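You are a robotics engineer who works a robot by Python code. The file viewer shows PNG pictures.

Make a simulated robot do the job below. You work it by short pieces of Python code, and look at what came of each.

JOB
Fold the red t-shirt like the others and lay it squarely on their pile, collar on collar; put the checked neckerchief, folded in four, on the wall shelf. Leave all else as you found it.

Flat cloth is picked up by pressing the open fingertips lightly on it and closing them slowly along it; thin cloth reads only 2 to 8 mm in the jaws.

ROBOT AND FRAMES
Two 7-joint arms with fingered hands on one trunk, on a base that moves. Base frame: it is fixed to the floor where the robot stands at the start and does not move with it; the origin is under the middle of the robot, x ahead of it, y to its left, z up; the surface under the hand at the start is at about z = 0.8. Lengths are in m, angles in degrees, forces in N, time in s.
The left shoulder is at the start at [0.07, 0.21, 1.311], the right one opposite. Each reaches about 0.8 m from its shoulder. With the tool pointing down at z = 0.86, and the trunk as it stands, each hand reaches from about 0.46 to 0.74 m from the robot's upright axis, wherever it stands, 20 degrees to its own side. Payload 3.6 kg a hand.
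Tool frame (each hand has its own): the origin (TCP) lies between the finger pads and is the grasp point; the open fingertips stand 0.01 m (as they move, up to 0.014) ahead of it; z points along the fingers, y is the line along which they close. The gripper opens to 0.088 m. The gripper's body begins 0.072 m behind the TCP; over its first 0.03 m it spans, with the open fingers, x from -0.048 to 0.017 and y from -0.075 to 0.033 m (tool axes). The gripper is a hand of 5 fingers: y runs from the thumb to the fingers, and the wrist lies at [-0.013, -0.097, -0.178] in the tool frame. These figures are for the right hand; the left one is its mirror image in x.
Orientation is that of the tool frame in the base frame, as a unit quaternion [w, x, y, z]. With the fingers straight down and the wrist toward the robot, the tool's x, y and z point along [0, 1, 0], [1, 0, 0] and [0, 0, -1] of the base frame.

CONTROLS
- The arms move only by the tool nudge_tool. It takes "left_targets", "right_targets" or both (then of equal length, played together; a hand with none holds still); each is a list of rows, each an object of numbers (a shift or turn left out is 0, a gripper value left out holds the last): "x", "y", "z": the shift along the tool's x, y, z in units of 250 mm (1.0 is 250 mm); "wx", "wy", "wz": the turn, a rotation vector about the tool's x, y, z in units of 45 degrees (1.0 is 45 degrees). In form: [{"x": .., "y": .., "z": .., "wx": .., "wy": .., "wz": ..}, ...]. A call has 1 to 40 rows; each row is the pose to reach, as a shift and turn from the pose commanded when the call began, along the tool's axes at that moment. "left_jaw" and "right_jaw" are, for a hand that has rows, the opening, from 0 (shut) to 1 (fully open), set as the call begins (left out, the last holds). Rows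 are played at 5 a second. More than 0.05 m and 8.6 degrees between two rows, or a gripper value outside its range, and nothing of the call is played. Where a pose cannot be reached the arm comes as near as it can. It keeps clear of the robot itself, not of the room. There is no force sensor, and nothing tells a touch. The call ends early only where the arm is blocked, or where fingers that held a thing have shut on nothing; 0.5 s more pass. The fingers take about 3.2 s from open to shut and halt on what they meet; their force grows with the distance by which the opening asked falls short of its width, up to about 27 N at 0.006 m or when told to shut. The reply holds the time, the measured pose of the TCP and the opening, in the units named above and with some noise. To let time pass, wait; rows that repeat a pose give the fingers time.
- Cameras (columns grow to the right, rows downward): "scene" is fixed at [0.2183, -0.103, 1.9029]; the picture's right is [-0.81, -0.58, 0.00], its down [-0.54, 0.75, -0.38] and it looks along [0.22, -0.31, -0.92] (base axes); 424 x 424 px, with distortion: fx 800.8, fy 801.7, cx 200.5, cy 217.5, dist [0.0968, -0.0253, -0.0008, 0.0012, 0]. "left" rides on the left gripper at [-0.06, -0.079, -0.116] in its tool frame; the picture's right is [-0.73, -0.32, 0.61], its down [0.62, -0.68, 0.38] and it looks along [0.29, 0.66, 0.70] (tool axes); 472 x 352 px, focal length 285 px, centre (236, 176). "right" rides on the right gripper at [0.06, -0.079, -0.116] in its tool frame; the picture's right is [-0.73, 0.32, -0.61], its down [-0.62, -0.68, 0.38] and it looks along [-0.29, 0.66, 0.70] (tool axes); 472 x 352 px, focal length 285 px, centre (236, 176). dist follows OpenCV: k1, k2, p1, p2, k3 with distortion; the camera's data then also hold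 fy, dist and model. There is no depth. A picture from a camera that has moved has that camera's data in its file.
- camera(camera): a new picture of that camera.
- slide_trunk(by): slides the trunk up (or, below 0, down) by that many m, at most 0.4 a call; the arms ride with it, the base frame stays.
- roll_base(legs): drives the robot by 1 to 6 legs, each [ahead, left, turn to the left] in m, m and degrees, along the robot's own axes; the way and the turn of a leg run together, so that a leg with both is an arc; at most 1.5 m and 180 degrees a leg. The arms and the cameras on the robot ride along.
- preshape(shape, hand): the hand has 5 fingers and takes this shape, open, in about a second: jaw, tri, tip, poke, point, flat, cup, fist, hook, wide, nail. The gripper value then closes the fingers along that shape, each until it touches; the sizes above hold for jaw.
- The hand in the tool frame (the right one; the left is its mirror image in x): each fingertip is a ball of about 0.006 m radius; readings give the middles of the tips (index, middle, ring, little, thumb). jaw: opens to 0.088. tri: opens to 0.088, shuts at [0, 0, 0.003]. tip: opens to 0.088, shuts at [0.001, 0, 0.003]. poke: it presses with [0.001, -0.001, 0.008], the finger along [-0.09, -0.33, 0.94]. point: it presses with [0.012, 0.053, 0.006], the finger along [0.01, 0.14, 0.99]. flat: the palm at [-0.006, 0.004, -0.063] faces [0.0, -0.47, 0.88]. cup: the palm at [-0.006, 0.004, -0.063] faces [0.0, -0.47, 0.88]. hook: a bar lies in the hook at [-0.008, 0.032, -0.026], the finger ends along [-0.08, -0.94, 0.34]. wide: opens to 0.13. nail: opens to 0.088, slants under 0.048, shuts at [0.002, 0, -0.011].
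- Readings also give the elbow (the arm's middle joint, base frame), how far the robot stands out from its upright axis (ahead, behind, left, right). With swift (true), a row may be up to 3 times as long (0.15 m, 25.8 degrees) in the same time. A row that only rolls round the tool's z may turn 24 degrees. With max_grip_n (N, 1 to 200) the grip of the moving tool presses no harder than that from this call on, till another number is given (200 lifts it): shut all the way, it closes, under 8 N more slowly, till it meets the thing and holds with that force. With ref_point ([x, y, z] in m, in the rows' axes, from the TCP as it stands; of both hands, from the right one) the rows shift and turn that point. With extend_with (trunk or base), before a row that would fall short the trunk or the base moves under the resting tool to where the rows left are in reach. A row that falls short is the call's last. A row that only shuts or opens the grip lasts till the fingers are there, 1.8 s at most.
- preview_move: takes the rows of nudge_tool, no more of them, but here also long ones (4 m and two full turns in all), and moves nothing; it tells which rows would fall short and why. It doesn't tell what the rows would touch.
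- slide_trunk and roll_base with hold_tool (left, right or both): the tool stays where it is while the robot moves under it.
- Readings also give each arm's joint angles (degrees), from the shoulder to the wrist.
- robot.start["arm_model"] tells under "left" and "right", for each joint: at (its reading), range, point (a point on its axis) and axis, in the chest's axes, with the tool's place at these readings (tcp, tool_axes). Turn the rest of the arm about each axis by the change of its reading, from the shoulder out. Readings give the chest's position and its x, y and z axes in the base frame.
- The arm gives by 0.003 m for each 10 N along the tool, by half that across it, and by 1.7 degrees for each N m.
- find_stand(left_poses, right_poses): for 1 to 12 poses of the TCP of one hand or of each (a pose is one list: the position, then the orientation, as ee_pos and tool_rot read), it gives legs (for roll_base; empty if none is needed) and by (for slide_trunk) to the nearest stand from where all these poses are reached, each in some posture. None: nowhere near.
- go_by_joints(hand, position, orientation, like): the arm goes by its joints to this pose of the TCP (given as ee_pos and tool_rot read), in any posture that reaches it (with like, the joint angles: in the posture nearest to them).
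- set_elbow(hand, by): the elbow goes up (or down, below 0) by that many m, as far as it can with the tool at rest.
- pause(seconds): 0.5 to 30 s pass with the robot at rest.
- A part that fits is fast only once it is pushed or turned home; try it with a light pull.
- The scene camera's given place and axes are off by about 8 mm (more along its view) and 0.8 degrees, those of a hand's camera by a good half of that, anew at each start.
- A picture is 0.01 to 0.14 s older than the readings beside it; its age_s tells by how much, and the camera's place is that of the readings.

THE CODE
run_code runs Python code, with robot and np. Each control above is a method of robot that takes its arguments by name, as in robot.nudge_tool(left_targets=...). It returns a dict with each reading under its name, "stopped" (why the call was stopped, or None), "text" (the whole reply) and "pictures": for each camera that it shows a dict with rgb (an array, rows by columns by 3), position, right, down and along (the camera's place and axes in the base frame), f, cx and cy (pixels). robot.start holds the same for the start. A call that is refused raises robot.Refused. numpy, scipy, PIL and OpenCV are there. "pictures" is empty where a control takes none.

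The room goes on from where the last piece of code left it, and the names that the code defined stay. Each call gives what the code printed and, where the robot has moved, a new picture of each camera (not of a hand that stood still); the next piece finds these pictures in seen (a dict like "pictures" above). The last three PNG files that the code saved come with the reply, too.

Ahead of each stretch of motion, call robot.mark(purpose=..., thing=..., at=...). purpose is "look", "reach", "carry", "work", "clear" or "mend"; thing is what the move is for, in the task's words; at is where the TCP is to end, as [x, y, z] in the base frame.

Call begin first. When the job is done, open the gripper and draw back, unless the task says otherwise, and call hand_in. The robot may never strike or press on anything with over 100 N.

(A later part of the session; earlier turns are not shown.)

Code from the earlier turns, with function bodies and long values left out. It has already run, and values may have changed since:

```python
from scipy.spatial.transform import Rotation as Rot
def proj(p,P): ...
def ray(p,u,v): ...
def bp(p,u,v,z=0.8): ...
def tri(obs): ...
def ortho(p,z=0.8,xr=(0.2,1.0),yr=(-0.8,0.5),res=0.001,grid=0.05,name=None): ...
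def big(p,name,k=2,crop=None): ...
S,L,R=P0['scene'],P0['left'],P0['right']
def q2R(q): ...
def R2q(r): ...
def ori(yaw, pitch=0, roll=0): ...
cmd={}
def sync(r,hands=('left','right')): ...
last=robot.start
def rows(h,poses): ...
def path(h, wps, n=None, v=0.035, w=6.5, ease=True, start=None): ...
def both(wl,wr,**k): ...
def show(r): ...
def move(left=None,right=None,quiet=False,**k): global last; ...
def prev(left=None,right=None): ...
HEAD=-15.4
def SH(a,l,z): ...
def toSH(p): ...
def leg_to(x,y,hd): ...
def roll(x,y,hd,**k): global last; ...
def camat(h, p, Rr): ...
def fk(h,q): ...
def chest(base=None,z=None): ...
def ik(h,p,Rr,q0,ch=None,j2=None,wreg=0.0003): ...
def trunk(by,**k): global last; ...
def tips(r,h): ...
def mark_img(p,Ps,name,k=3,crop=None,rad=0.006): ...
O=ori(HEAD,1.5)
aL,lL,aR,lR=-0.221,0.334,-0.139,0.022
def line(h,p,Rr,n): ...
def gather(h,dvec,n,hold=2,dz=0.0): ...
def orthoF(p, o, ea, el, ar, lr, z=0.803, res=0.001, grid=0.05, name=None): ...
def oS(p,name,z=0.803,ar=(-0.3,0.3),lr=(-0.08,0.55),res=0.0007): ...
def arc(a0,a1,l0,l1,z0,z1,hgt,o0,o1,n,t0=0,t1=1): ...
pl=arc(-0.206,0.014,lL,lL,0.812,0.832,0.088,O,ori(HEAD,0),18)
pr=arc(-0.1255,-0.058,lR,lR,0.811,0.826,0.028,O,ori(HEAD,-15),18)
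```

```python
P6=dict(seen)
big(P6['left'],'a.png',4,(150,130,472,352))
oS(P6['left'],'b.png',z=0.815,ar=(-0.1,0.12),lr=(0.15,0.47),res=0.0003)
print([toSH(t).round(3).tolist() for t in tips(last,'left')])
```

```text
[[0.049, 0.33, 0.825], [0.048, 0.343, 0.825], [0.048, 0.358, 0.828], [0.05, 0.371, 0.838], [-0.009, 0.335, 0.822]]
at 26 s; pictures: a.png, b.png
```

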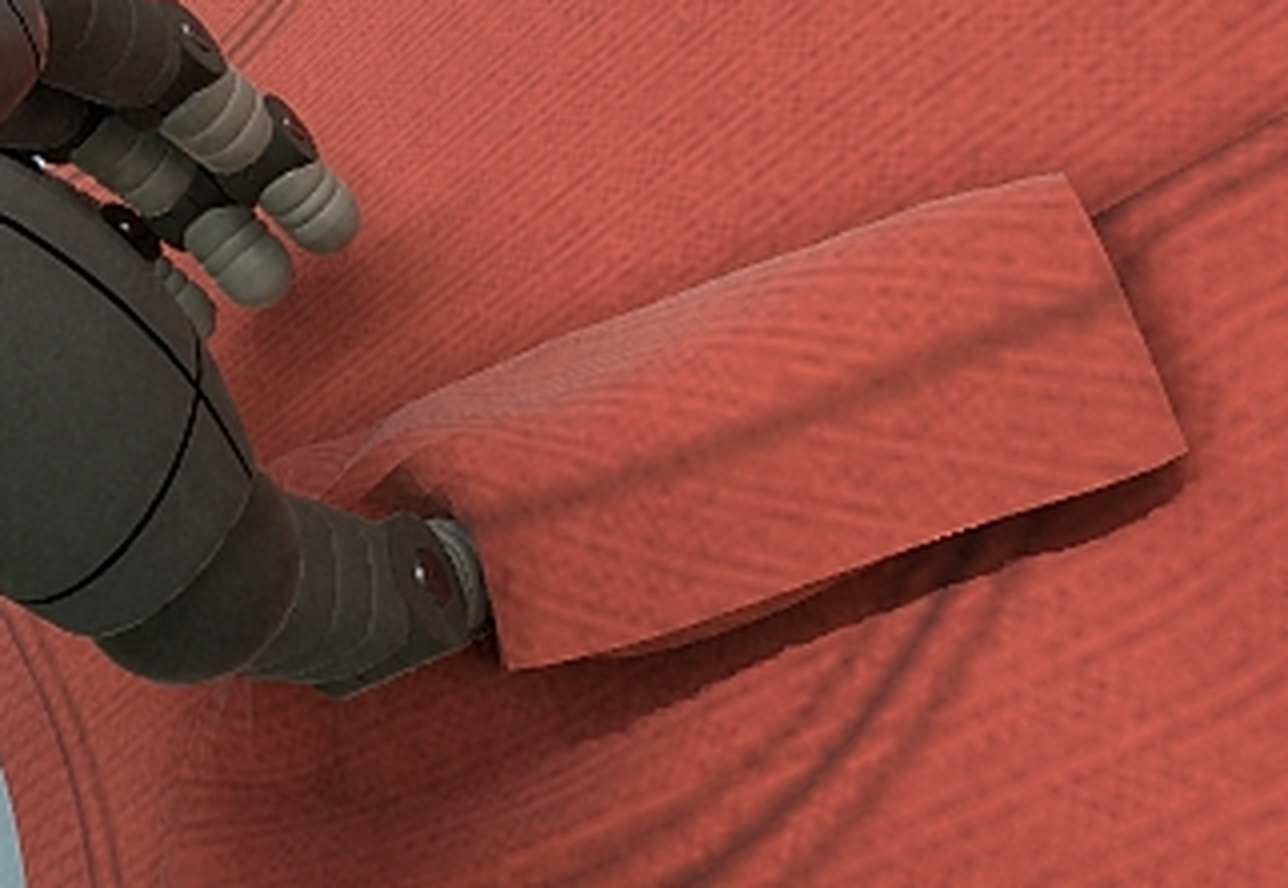

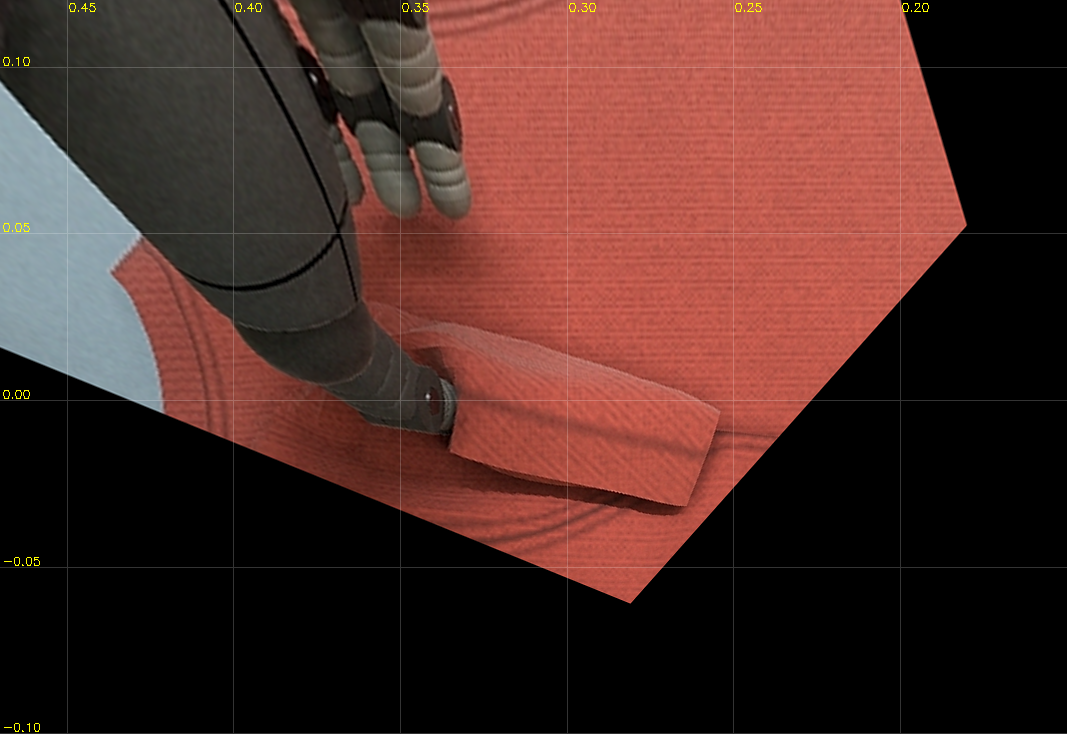

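```python
robot.mark(purpose='work',thing='red t-shirt',at=SH(0.075,0.325,0.84).tolist())
pl=path('left',[(SH(0.045,0.326,0.829),ori(HEAD,8)),(SH(0.075,0.322,0.836),ori(HEAD,14))],n=8)
pr=path('right',[(SH(-0.03,lR,0.85),ori(HEAD,3)),(SH(0.0,lR,0.89),ori(HEAD,3))],n=8)
print(prev(pl,pr))
r=move(pl,pr)
oS(robot.camera(camera='scene')['pictures']['scene'],'c.png');
```

```text
every row is in reach
left fingertips at the last pose, as now bent (base frame): [[0.676, -0.398, 0.84], [0.68, -0.384, 0.84], [0.683, -0.37, 0.843], [0.686, -0.358, 0.853], [0.624, -0.378, 0.826]]
right fingertips at the last pose, as now bent (base frame): [[0.527, -0.658, 0.886], [0.523, -0.671, 0.887], [0.52, -0.685, 0.889], [0.518, -0.697, 0.901], [0.471, -0.647, 0.885]]
t 29.0 stopped None
left [ 0.6507 -0.3854  0.8353] err mm [ 0.2  1.  -0.7] ang 0.6 grip 0.0442 J [50.6, 4.1, -39.3, 34.6, 5.0, -31.7, 35.8] elb [0.276, -0.194, 1.069]
right [ 0.4987 -0.6546  0.8887] err mm [ 0.3  1.  -1.3] ang 0.2 grip 0.0436 J [42.6, 21.2, -39.8, 73.2, 20.2, -62.6, 31.4] elb [0.101, -0.683, 1.046]
at 29 s; pictures: scene, right, left, c.png
```

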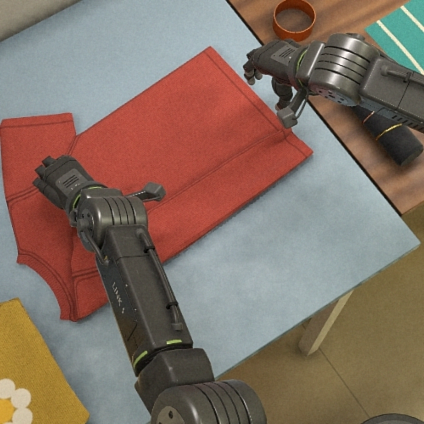

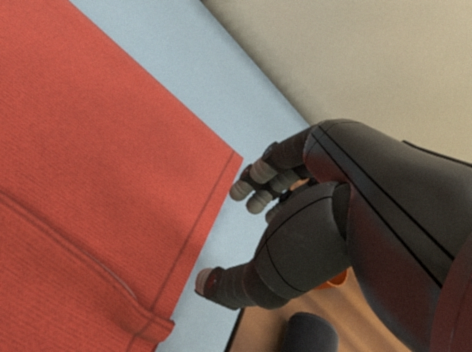

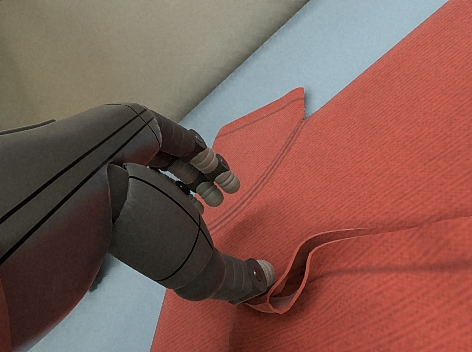

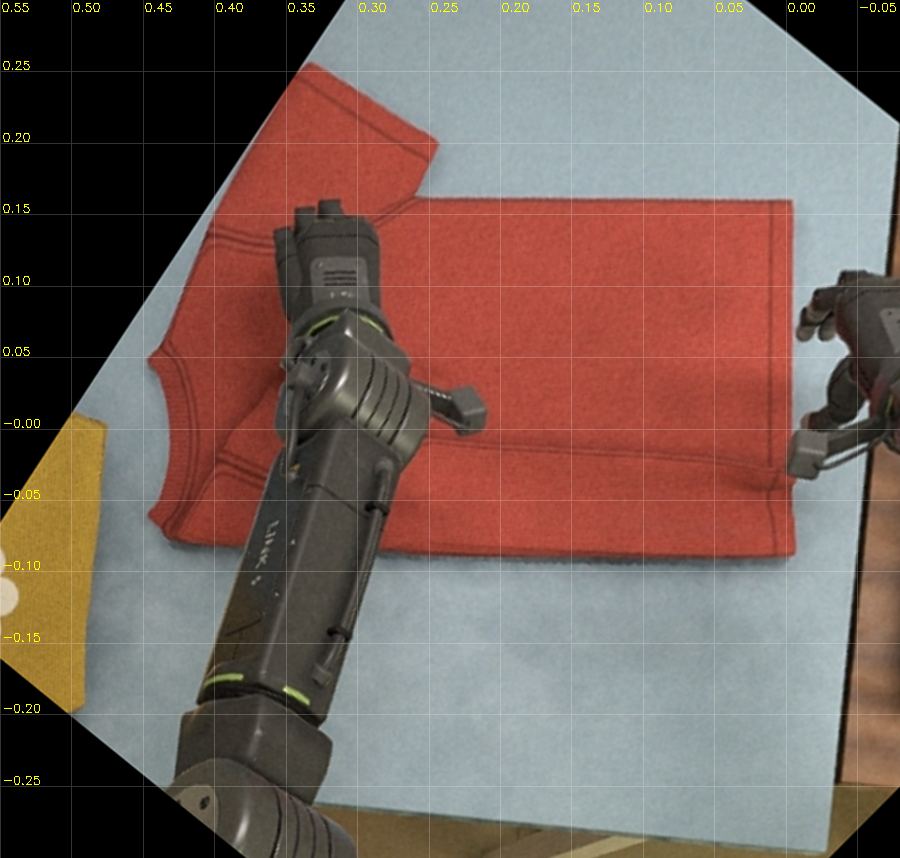

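```python
P7=dict(seen)
print('leg',bp(S,308,353,z=0),toSH(bp(S,308,353,z=0)),'robot',toSH([*last['robot x, y, heading'][:2],0]))
st=SH(-0.505,0.235,0)
for zc in(1.246,1.21):
    ch=chest([st[0],st[1],HEAD],zc)
    for h,ps,q0 in[('left',[(SH(0.225,0.327,0.808),ori(HEAD-10)),(SH(0.1,0.327,0.91),ori(HEAD-10,15)),(SH(0.0,0.327,0.84),ori(HEAD-10,25))],last['left_joint angles']),('right',[(SH(0.134,0.02,0.808),ori(HEAD)),(SH(0.06,0.02,0.83),ori(HEAD,20))],last['right_joint angles'])]:
        for p,o in ps:
            q,e,pts=ik(h,p,o,q0,ch); print(zc,h,q,e,'elb',pts[3].round(2))
```

```text
leg [ 0.2618974  -0.60390496  0.        ] [-0.24175214  0.00896341  0.        ] robot [-0.65602024  0.19159427  0.        ]
1.246 left [ 59.   -7.2 -12.6  11.1   6.5 -29.7   1.1] 0.0236 elb [ 0.34  0.17 -0.13]
1.246 left [ 32.1  21.4 -42.   93.6   8.5 -59.7  36. ] 0.0 elb [ 0.24  0.31 -0.24]
1.246 left [  3.4  20.6 -34.8 105.9 -17.7 -43.7  42.1] 0.0 elb [ 0.11  0.3  -0.29]
1.246 right [ 38.2  22.8 -39.8  62.6  23.8 -50.9  26.3] 0.0 elb [ 0.27 -0.31 -0.21]
1.246 right [ 11.6  30.2 -29.3  95.2  -3.3 -42.6  43.5] 0.0 elb [ 0.15 -0.35 -0.26]
1.21 left [ 62.6  -7.  -17.2  11.1  11.5 -34.6   1.4] 0.0123 elb [ 0.35  0.17 -0.11]
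1.21 left [ 34.8  22.2 -41.3  97.6  11.2 -65.2  35.5] 0.0 elb [ 0.25  0.31 -0.23]
1.21 left [  6.1  23.2 -36.3 112.1 -14.2 -50.6  41.8] 0.0 elb [ 0.12  0.32 -0.28]
1.21 right [ 38.9  25.1 -38.8  69.4  24.8 -57.1  27. ] 0.0 elb [ 0.27 -0.32 -0.21]
1.21 right [ 13.3  33.2 -29.7 101.2   0.3 -48.5  43.3] 0.0 elb [ 0.15 -0.36 -0.25]
at 29 s; pictures: none, as the robot has not moved
```

```python
np.set_printoptions(suppress=True,linewidth=160)
for (aa,ll,hd,zc) in[(-0.505,0.235,-25,1.21),(-0.50,0.235,-27,1.2),(-0.51,0.235,-28,1.19)]:
    st=SH(aa,ll,0); ch=chest([st[0],st[1],hd],zc)
    for h,ps,q0 in[('left',[(SH(0.225,0.327,0.808),ori(HEAD-5)),(SH(0.19,0.327,0.88),ori(HEAD-5,7)),(SH(0.0,0.327,0.84),ori(HEAD-5,25))],last['left_joint angles']),('right',[(SH(0.134,0.02,0.808),ori(HEAD)),(SH(0.06,0.02,0.83),ori(HEAD,20))],last['right_joint angles'])]:
        for p,o in ps:
            q,e,pts=ik(h,p,o,q0,ch); print(aa,hd,zc,h,q,e,'elb',pts[3].round(2))
```

```text
-0.505 -25 1.21 left [ 51.9  11.5 -34.8  38.7  20.8 -48.5  21.3] 0.0 elb [ 0.32  0.26 -0.17]
-0.505 -25 1.21 left [ 42.2  22.6 -35.3  74.7  16.5 -62.9  32.8] 0.0 elb [ 0.28  0.31 -0.2 ]
-0.505 -25 1.21 left [ -6.2  20.8 -22.5 118.5 -21.4 -53.5  43.1] 0.0 elb [ 0.06  0.31 -0.29]
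-0.505 -25 1.21 right [ 46.6  11.1 -43.5  55.1  24.3 -53.3  21.1] 0.0 elb [ 0.3  -0.25 -0.19]
-0.505 -25 1.21 right [ 23.3  24.5 -39.4  93.1   1.6 -47.1  38.7] 0.0 elb [ 0.2  -0.32 -0.25]
-0.5 -27 1.2 left [ 48.3  16.7 -34.7  49.   21.1 -53.5  24.4] 0.0 elb [ 0.31  0.28 -0.18]
-0.5 -27 1.2 left [ 40.2  26.  -33.6  79.9  17.2 -65.7  34.1] 0.0 elb [ 0.27  0.33 -0.2 ]
-0.5 -27 1.2 left [ -9.1  20.7 -19.4 122.2 -21.  -55.   41.8] 0.0 elb [ 0.05  0.31 -0.29]
-0.5 -27 1.2 right [ 47.4   9.5 -44.2  56.   24.2 -54.8  20.8] 0.0 elb [ 0.31 -0.24 -0.19]
-0.5 -27 1.2 right [ 24.8  23.6 -40.9  94.    2.5 -48.6  37.8] 0.0 elb [ 0.21 -0.31 -0.25]
-0.51 -28 1.19 left [ 49.7  17.4 -33.8  47.7  21.9 -53.9  23.3] 0.0 elb [ 0.31  0.29 -0.17]
-0.51 -28 1.19 left [ 41.5  26.8 -32.9  78.9  18.3 -66.2  33.3] 0.0 elb [ 0.27  0.34 -0.19]
-0.51 -28 1.19 left [ -7.8  21.6 -18.3 122.9 -19.1 -56.8  41.3] 0.0 elb [ 0.06  0.32 -0.29]
-0.51 -28 1.19 right [ 50.3   6.6 -44.   51.2  24.9 -54.2  18.8] 0.0 elb [ 0.32 -0.22 -0.18]
-0.51 -28 1.19 right [ 27.7  22.  -42.   92.1   4.  -49.2  36.7] 0.0 elb [ 0.22 -0.31 -0.25]
at 29 s; pictures: none, as the robot has not moved
```

```python
st=SH(-0.505,0.26,0)
robot.mark(purpose='reach',thing='red t-shirt',at=SH(0.225,0.327,0.81).tolist())
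r=roll(st[0],st[1],-25)
print(toSH(r['left_ee_pos']),toSH(r['right_ee_pos']),toSH([*r['robot x, y, heading'][:2],0]))
oS(robot.camera(camera='scene')['pictures']['scene'],'c.png');
```

```text
base [0.0729, -0.2882, -25.2] stands [0.78, 0.27, 0.29, 0.38] chest [0.0729, -0.2903, 1.2465]
t 31.3 stopped None
left [ 0.7902 -0.478   0.8358] err mm [0. 0. 0.] ang 0.0 grip 0.0442 J [50.5, 4.1, -39.3, 34.6, 5.0, -31.7, 35.8] elb [0.451, -0.229, 1.069]
right [ 0.5965 -0.7195  0.8889] err mm [0. 0. 0.] ang 0.0 grip 0.0436 J [42.5, 21.2, -39.8, 73.2, 20.2, -62.6, 31.4] elb [0.2, -0.683, 1.046]
[0.23405764 0.27080449 0.8358    ] [ 0.11154137 -0.01350468  0.8889    ] [-0.50788793  0.26305271  0.        ]
at 31 s; pictures: scene, right, left, c.png
```

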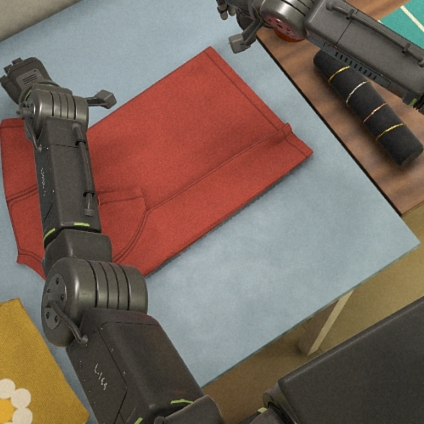

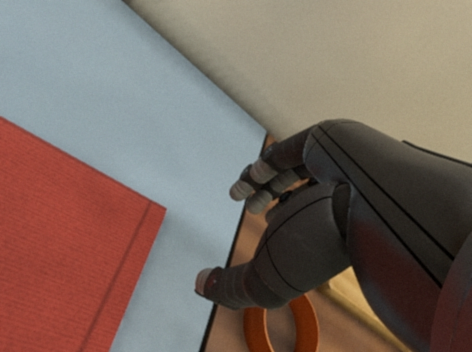

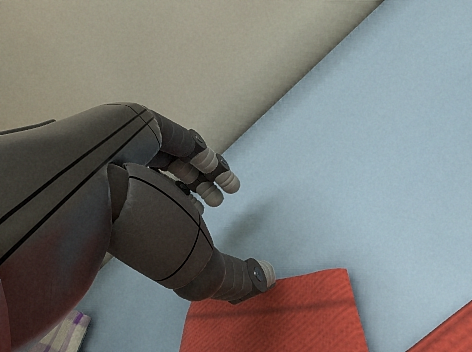

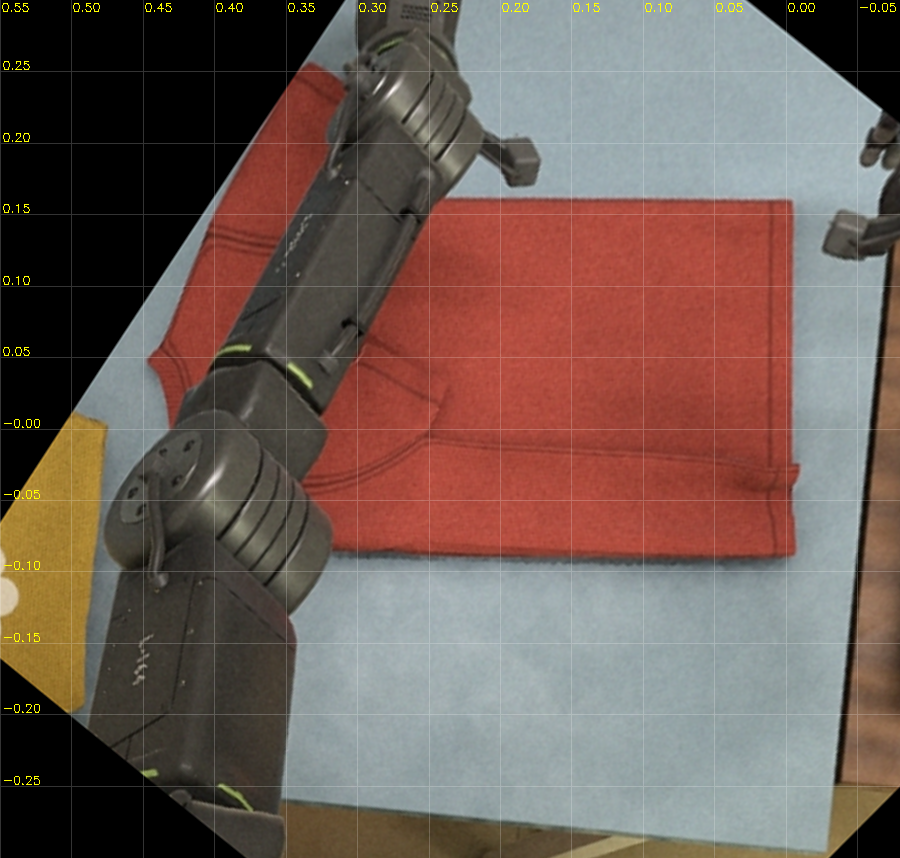

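```python
P8=dict(seen)
r=trunk(-0.04,hold_tool='left')
OL=ori(HEAD-15,1.5); OR=ori(HEAD,1.5)
gl=(0.222,0.334); gr=(0.132,0.017)
pl=path('left',[(SH(0.224,0.326,0.829),OL),(SH(*gl,0.820),OL)],n=7)+[(SH(*gl,z),OL) for z in(0.813,0.809)]
pr=path('right',[(SH(0.130,0.013,0.832),OR),(SH(*gr,0.820),OR)],n=7)+[(SH(*gr,z),OR) for z in(0.813,0.809)]
t=prev(pl,pr); print(t)
if t.startswith('every'):
    r=move(pl,pr,left_jaw=0.35,right_jaw=0.35)
    print([toSH(t).round(3).tolist() for t in tips(last,'left')],[toSH(t).round(3).tolist() for t in tips(last,'right')])
```

```text
chest [0.0736, -0.2903, 1.2061]
t 32.5 stopped None
left [ 0.7901 -0.4778  0.8361] err mm [-0.1  0.2  0.3] ang 0.0 grip 0.0442 J [49.3, 7.9, -38.8, 47.6, 7.2, -41.6, 34.4] elb [0.456, -0.209, 1.024]
right [ 0.5975 -0.7196  0.8492] err mm [0. 0. 0.] ang 0.0 grip 0.0436 J [42.7, 21.2, -39.9, 73.2, 20.3, -62.6, 31.4] elb [0.201, -0.683, 1.006]
every row is in reach
left fingertips at the last pose, as now bent (base frame): [[0.817, -0.432, 0.807], [0.824, -0.42, 0.807], [0.832, -0.408, 0.809], [0.84, -0.398, 0.82], [0.771, -0.399, 0.805]]
right fingertips at the last pose, as now bent (base frame): [[0.652, -0.698, 0.806], [0.648, -0.712, 0.807], [0.644, -0.725, 0.809], [0.643, -0.738, 0.82], [0.596, -0.688, 0.805]]
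t 34.9 stopped None
left [ 0.7956 -0.4133  0.8118] err mm [0.2 0.6 2.8] ang 0.3 grip 0.0304 J [52.2, 12.5, -36.7, 40.4, 29.9, -46.0, 9.3] elb [0.473, -0.189, 1.039]
right [ 0.6236 -0.6949  0.811 ] err mm [-0.7  0.6  2. ] ang 0.3 grip 0.0298 J [45.8, 15.1, -42.5, 58.4, 26.2, -52.5, 19.2] elb [0.229, -0.661, 1.012]
[[0.241, 0.325, 0.808], [0.245, 0.337, 0.809], [0.249, 0.351, 0.812], [0.254, 0.364, 0.823], [0.2, 0.341, 0.809]] [[0.152, 0.023, 0.809], [0.152, 0.008, 0.808], [0.153, -0.006, 0.81], [0.155, -0.018, 0.821], [0.11, 0.017, 0.809]]
at 35 s; pictures: scene, right, left
```

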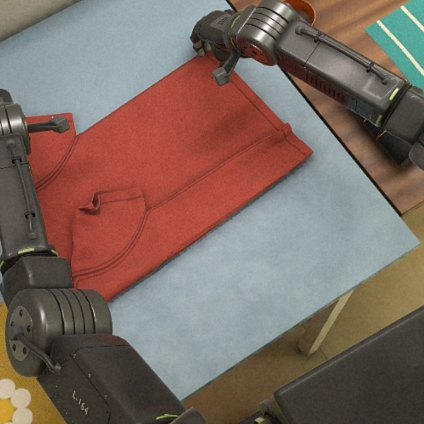

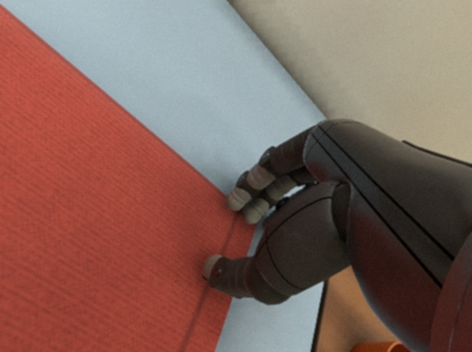

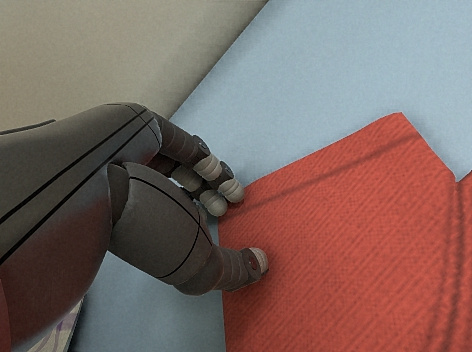

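```python
P9=dict(seen)
def ydir(h): v=cmd[h][1].apply([0,1,0]); v[2]=0; return v/np.linalg.norm(v)
r=move(gather('left',-ydir('left')*0.011,4,2),gather('right',-ydir('right')*0.011,4,2),left_jaw=0,right_jaw=0)
print([toSH(t).round(3).tolist() for t in tips(last,'left')],[toSH(t).round(3).tolist() for t in tips(last,'right')])
oS(robot.camera(camera='scene')['pictures']['scene'],'c.png');
```

```text
t 36.7 stopped None
left [ 0.7858 -0.4073  0.8122] err mm [-0.1  1.   3.2] ang 0.3 grip 0.0 J [49.2, 14.8, -36.6, 47.4, 28.6, -48.6, 11.9] elb [0.468, -0.173, 1.027]
right [ 0.614  -0.6917  0.8116] err mm [0.3 0.9 2.6] ang 0.4 grip 0.0 J [43.9, 16.6, -42.3, 62.7, 25.3, -53.9, 20.7] elb [0.218, -0.665, 1.006]
[[0.213, 0.332, 0.808], [0.214, 0.347, 0.809], [0.215, 0.36, 0.81], [0.219, 0.372, 0.822], [0.204, 0.34, 0.809]] [[0.124, 0.024, 0.808], [0.124, 0.009, 0.808], [0.12, -0.005, 0.811], [0.121, -0.018, 0.822], [0.115, 0.018, 0.808]]
at 37 s; pictures: scene, right, left, c.png
```

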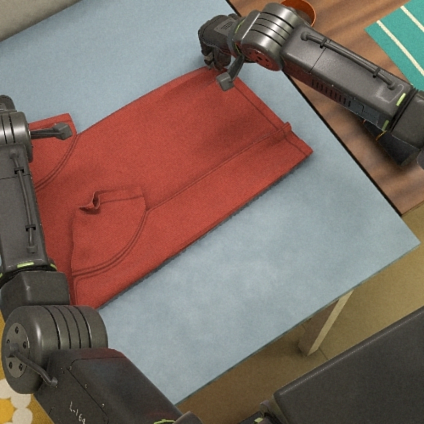

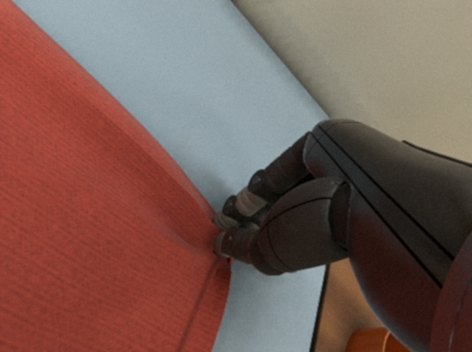

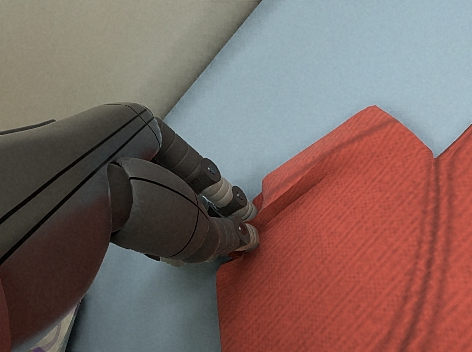

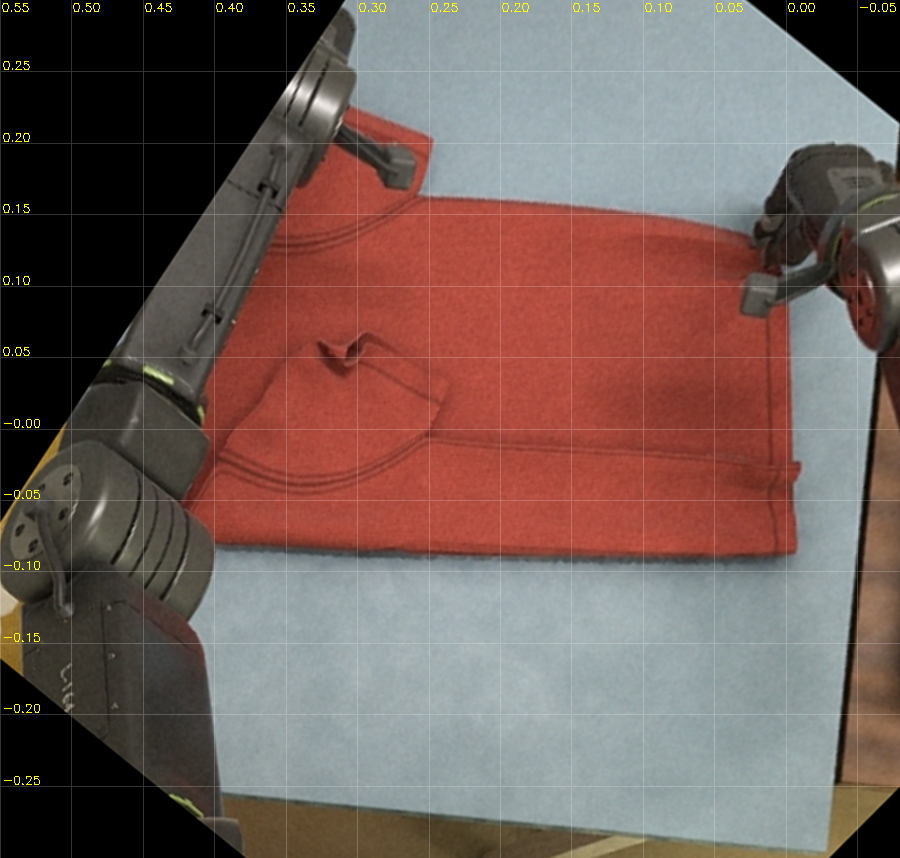

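```python
aL0,lL0,_=toSH(cmd['left'][0]); aR0,lR0,_=toSH(cmd['right'][0])
pl=arc(aL0,0.005,lL0,lL0,0.812,0.834,0.088,OL,ori(HEAD-10,25),18)
pr=arc(aR0,0.064,lR0,lR0,0.811,0.823,0.024,OR,ori(HEAD,25),18)
t=prev(pl,pr); print(t)
if t.startswith('every'):
    robot.mark(purpose='work',thing='red t-shirt',at=pl[-1][0].tolist())
    r=move(pl,pr)
    oS(robot.camera(camera='scene')['pictures']['scene'],'c.png');
```

```text
every row is in reach
left fingertips at the last pose, as now bent (base frame): [[0.589, -0.361, 0.831], [0.592, -0.346, 0.831], [0.596, -0.332, 0.832], [0.599, -0.32, 0.843], [0.583, -0.351, 0.828]]
right fingertips at the last pose, as now bent (base frame): [[0.564, -0.673, 0.82], [0.56, -0.687, 0.82], [0.551, -0.699, 0.822], [0.544, -0.711, 0.832], [0.553, -0.677, 0.817]]
t 41.7 stopped None
left [ 0.5873 -0.3531  0.8334] err mm [ 0.4  0.3 -0.6] ang 0.2 grip 0.0 J [2.6, 31.8, -34.2, 116.1, -18.3, -53.6, 54.0] elb [0.317, -0.008, 0.939]
right [ 0.5579 -0.6769  0.8224] err mm [-0.9  0.6 -0.6] ang 0.2 grip 0.0 J [20.5, 26.2, -35.8, 91.4, -0.9, -38.5, 38.6] elb [0.104, -0.668, 0.95]
at 42 s; pictures: scene, right, left, c.png
```

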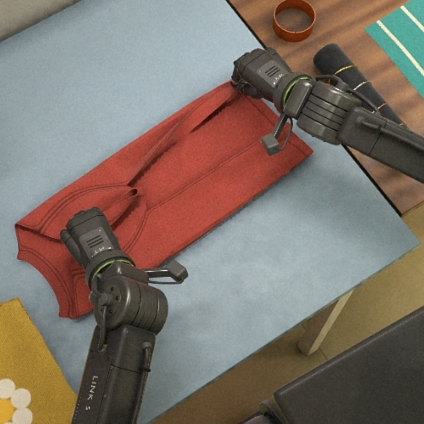

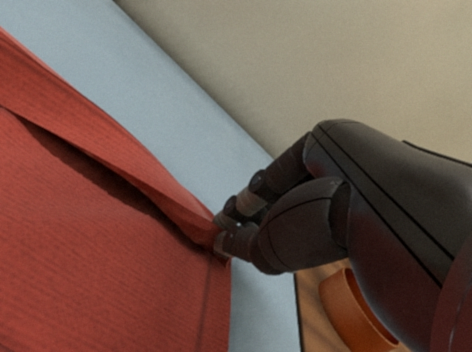

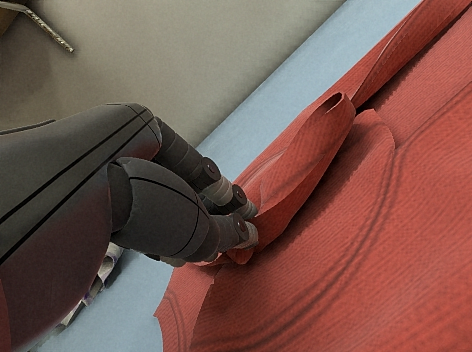

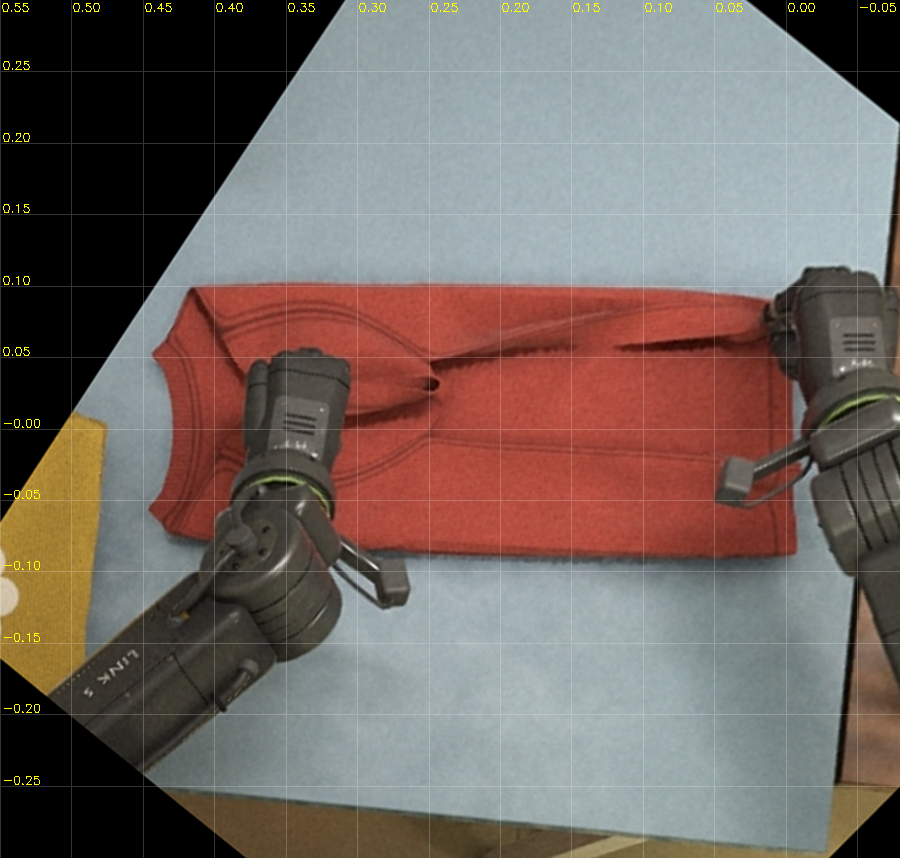

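```python
P10=dict(seen)
r=move(line('left',SH(-0.005,lL0,0.831),ori(HEAD-10,20),3),line('right',SH(0.052,lR0,0.822),ori(HEAD,20),3),quiet=True)
robot.mark(purpose='clear',thing='red t-shirt',at=SH(-0.035,lL0,0.832).tolist())
r=move(line('left',SH(-0.035,lL0,0.832),ori(HEAD-5,-3),7),line('right',SH(0.022,lR0,0.823),ori(HEAD,-3),7),left_jaw=0.45,right_jaw=0.45)
oS(robot.camera(camera='scene')['pictures']['scene'],'c.png');
```

```text
t 44.8 stopped None
left [ 0.5492 -0.3427  0.8317] err mm [ 0.8  0.1 -0.3] ang 0.2 grip 0.0392 J [33.2, 44.0, -61.3, 118.1, 17.9, -80.7, 68.5] elb [0.433, -0.01, 1.015]
right [ 0.5179 -0.6656  0.8226] err mm [-0.4  0.7 -0.4] ang 0.2 grip 0.04 J [31.3, 28.4, -40.3, 92.5, 24.9, -69.1, 28.9] elb [0.139, -0.695, 0.98]
at 45 s; pictures: scene, right, left, c.png
```

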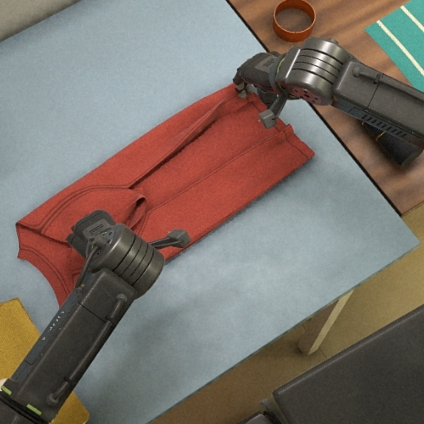

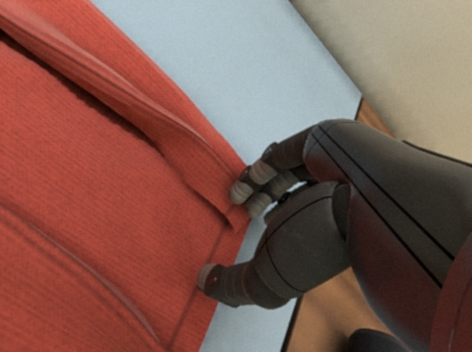

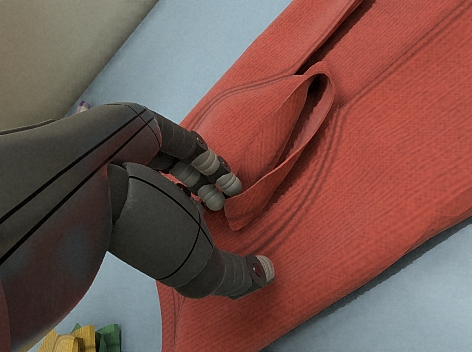

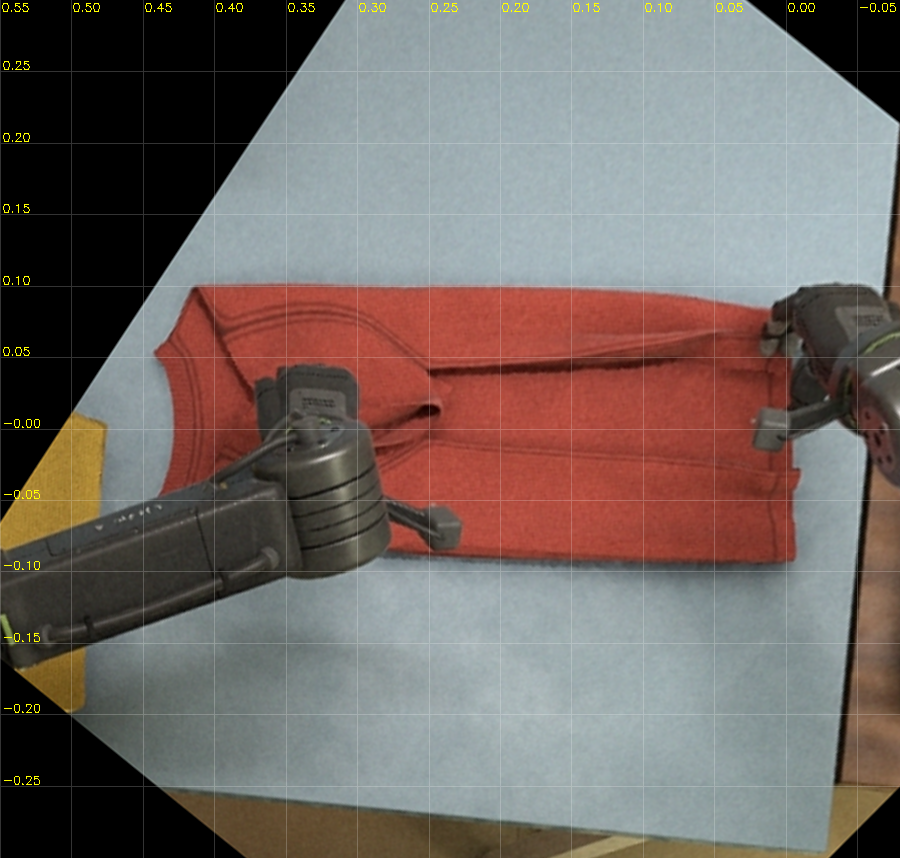

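```python
P11=dict(seen)
big(P11['right'],'a.png',3.5,(0,0,330,300)); big(P11['left'],'b.png',4,(150,0,420,320)); big(P11['scene'],'c.png',4,(0,60,330,330))
print([toSH(t).round(3).tolist() for t in tips(last,'left')],[toSH(t).round(3).tolist() for t in tips(last,'right')])
```

```text
[[-0.009, 0.329, 0.828], [-0.008, 0.343, 0.827], [-0.007, 0.358, 0.829], [-0.004, 0.371, 0.84], [-0.062, 0.339, 0.83]] [[0.047, 0.022, 0.818], [0.047, 0.008, 0.818], [0.047, -0.006, 0.82], [0.05, -0.017, 0.831], [-0.005, 0.018, 0.822]]
at 45 s; pictures: a.png, b.png, c.png
```

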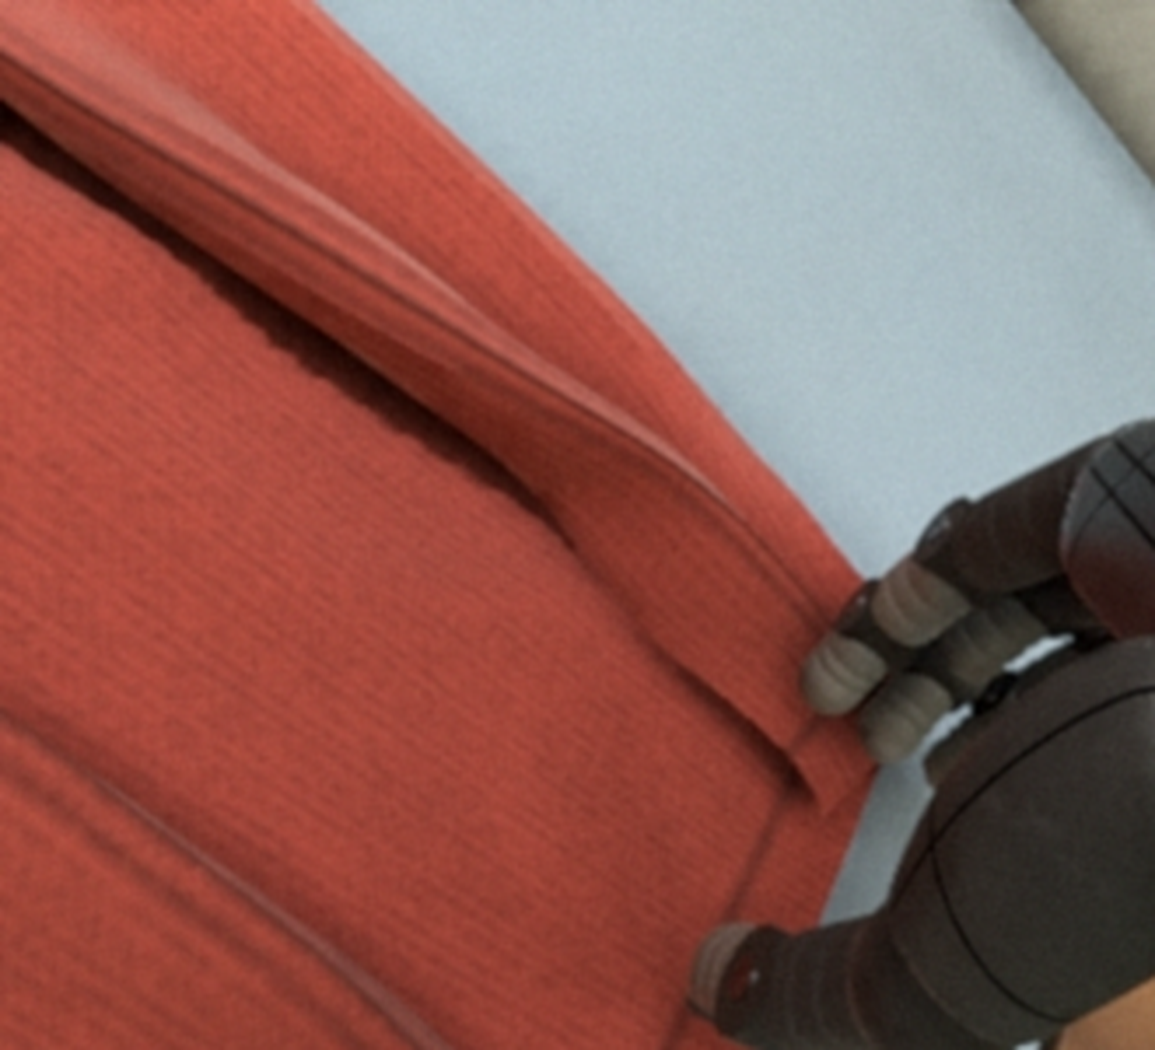

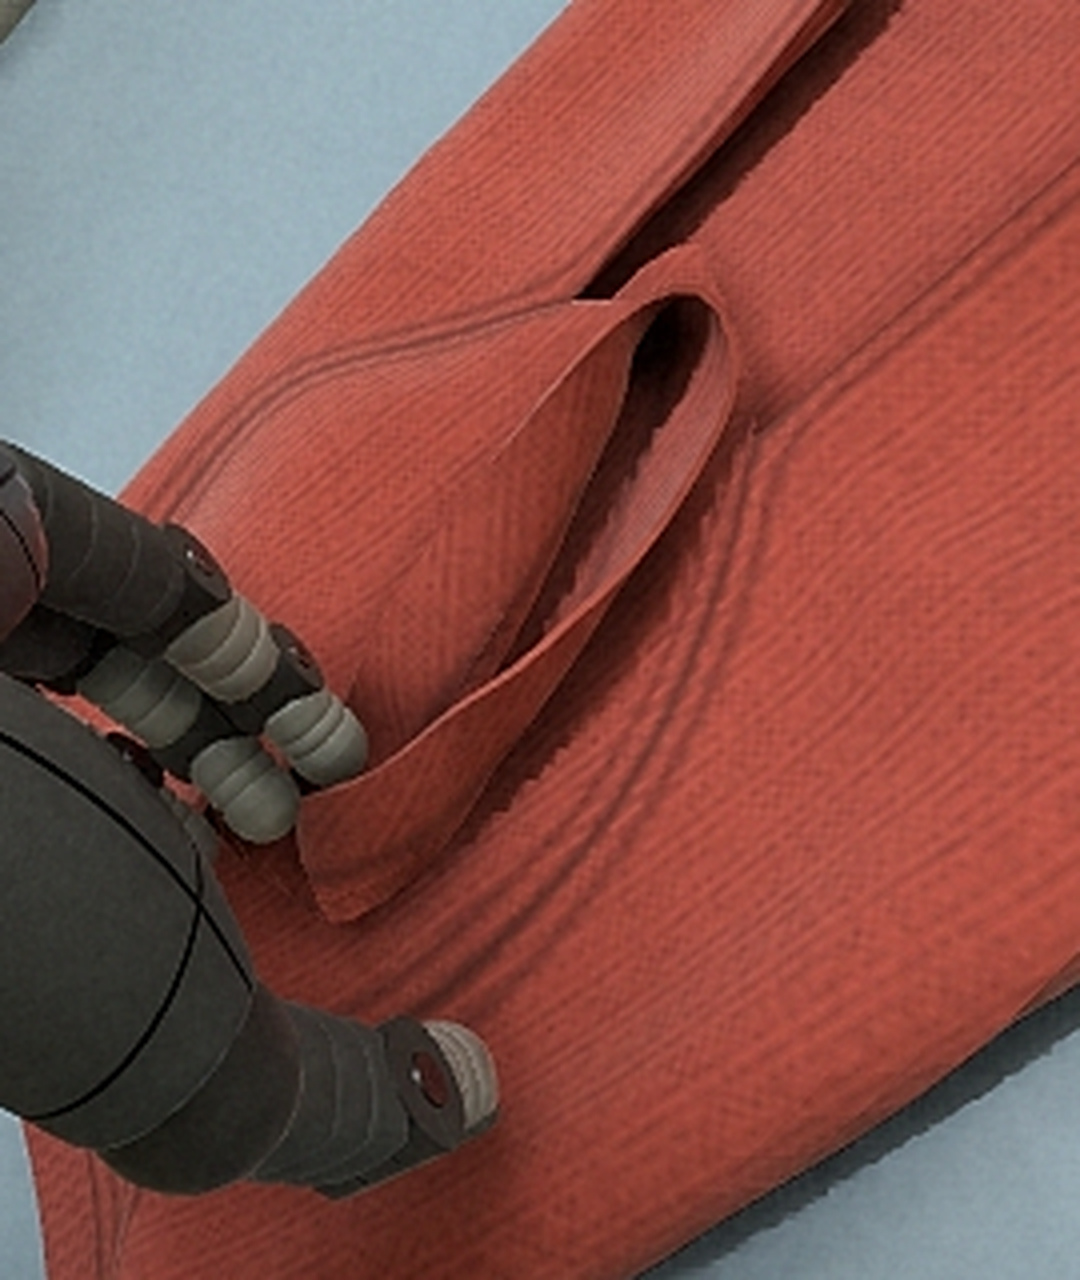

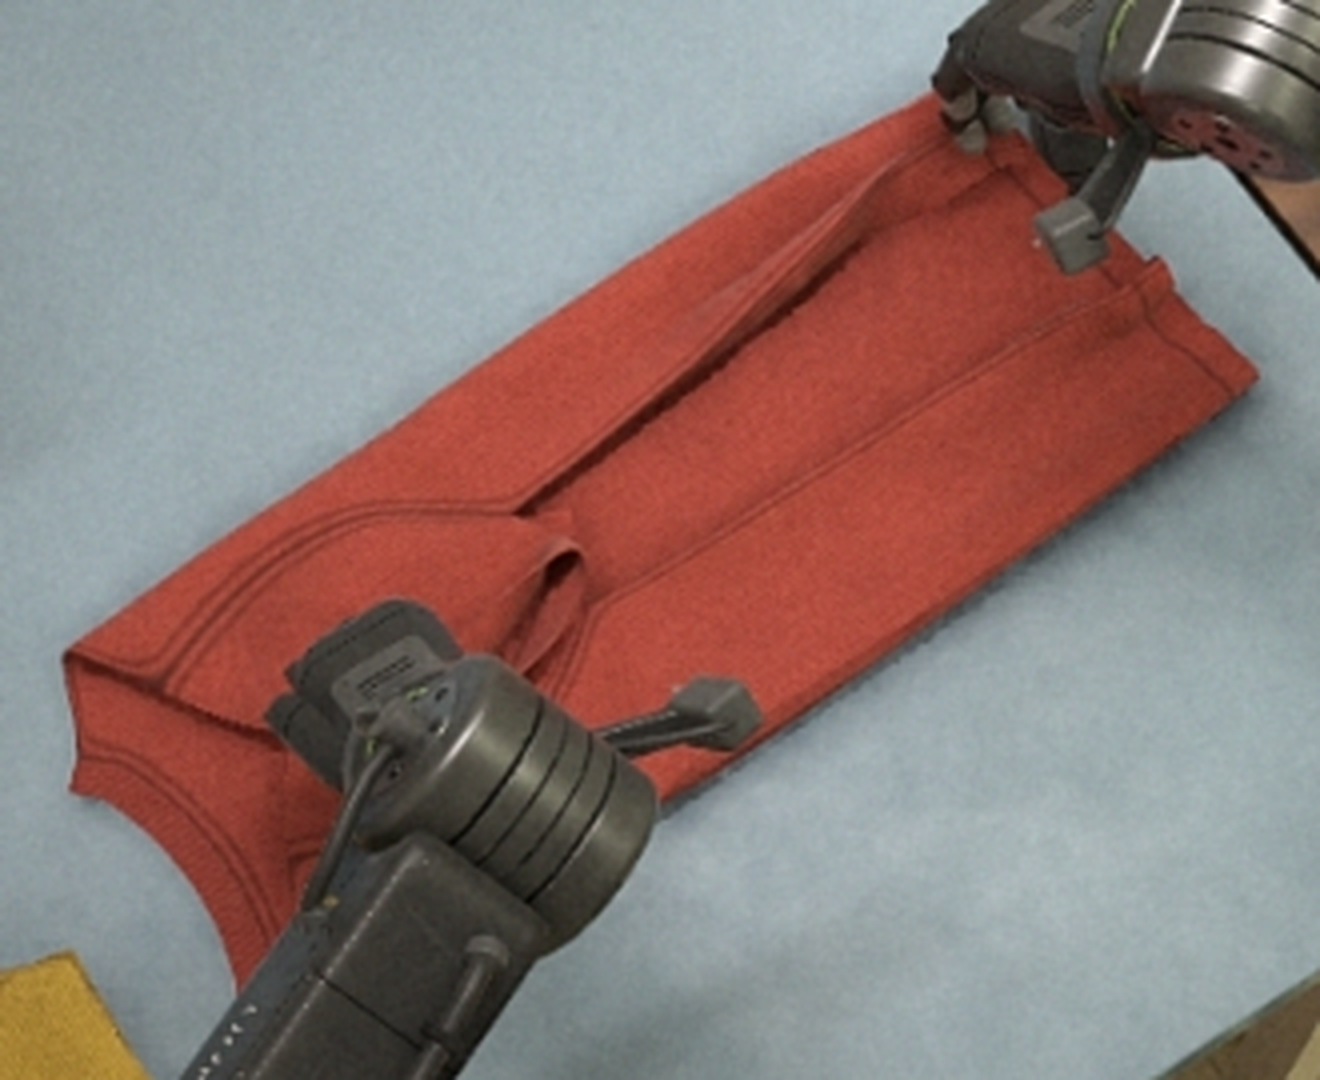

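```python
pl=path('left',[(SH(-0.060,0.330,0.830),ori(HEAD-12,-1)),(SH(-0.090,0.330,0.834),ori(HEAD-20,2))],n=9)
pr=path('right',[(SH(0.0,0.028,0.821),ori(HEAD+3,-3)),(SH(-0.028,0.040,0.826),ori(HEAD+6,-3))],n=9)
t=prev(pl,pr); print(t)
if t.startswith('every'):
    robot.mark(purpose='work',thing='red t-shirt',at=pl[-1][0].tolist())
    r=move(pl,pr)
    oS(robot.camera(camera='scene')['pictures']['scene'],'c.png');
```

```text
every row is in reach
left fingertips at the last pose, as now bent (base frame): [[0.512, -0.353, 0.831], [0.52, -0.343, 0.831], [0.529, -0.331, 0.834], [0.537, -0.321, 0.844], [0.472, -0.319, 0.83]]
right fingertips at the last pose, as now bent (base frame): [[0.502, -0.63, 0.821], [0.499, -0.644, 0.821], [0.497, -0.658, 0.824], [0.498, -0.67, 0.834], [0.449, -0.626, 0.825]]
t 47.2 stopped None
left [ 0.4941 -0.3348  0.8342] err mm [ 0.6 -0.   0.2] ang 0.3 grip 0.0392 J [27.7, 51.0, -65.0, 129.3, 11.1, -71.9, 64.0] elb [0.415, 0.028, 1.024]
right [ 0.4756 -0.6304  0.8253] err mm [-0.6  0.4 -0.7] ang 0.3 grip 0.04 J [25.3, 32.7, -41.1, 104.8, 25.0, -71.1, 29.2] elb [0.104, -0.701, 0.973]
at 47 s; pictures: scene, right, left, c.png
```

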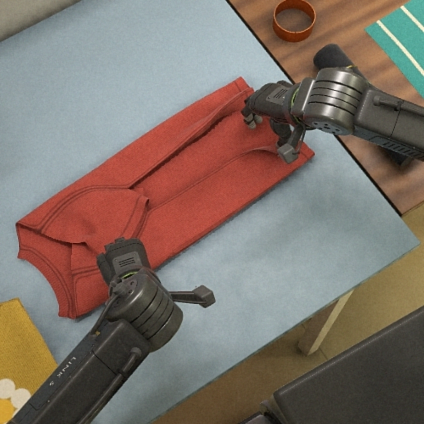

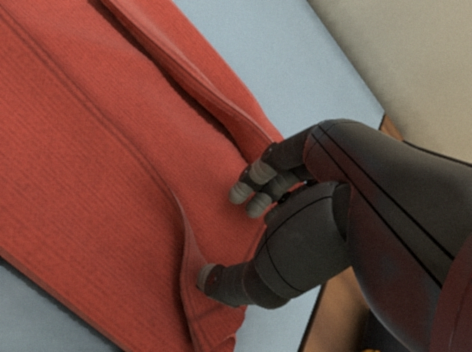

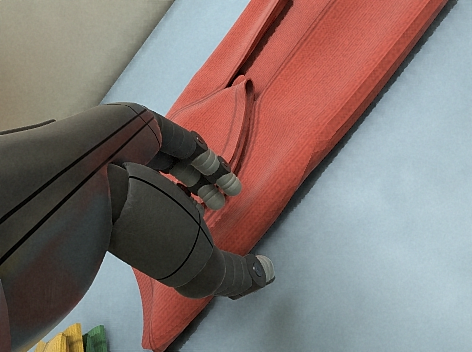

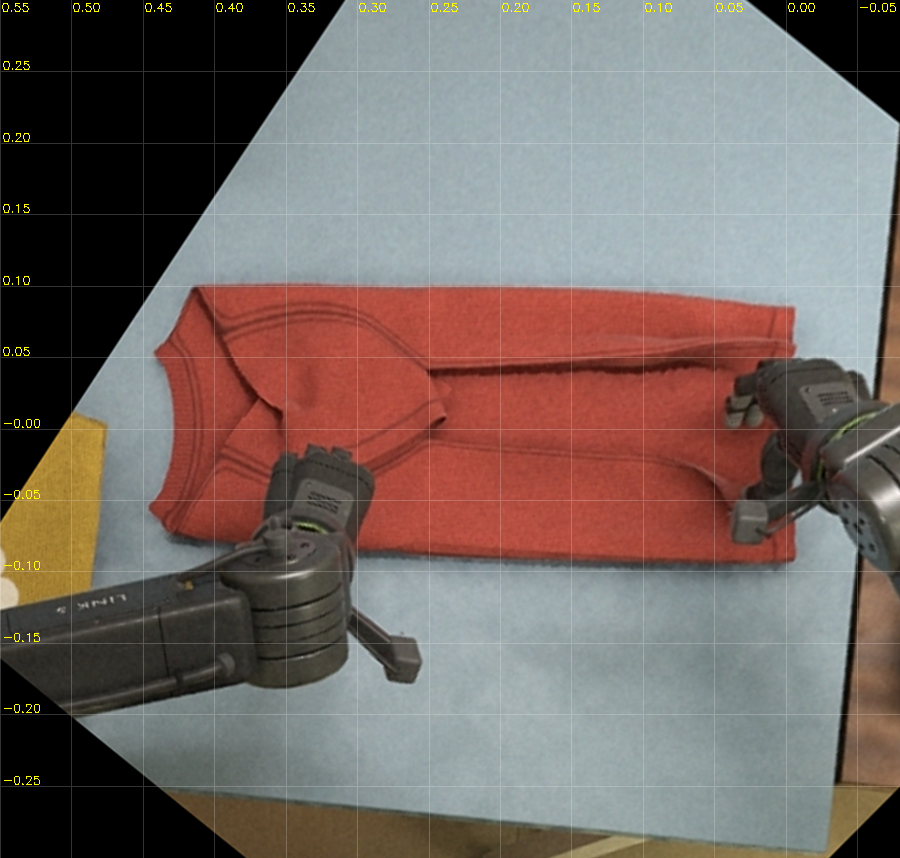

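```python
P12=dict(seen)
big(P12['right'],'a.png',3.3,(60,0,360,352)); big(P12['scene'],'b.png',6,(120,60,330,240))
print([toSH(t).round(3).tolist() for t in tips(last,'right')])
```

```text
[[-0.004, 0.048, 0.821], [-0.002, 0.034, 0.821], [-0.001, 0.02, 0.823], [0.003, 0.009, 0.834], [-0.055, 0.038, 0.825]]
at 47 s; pictures: a.png, b.png
```

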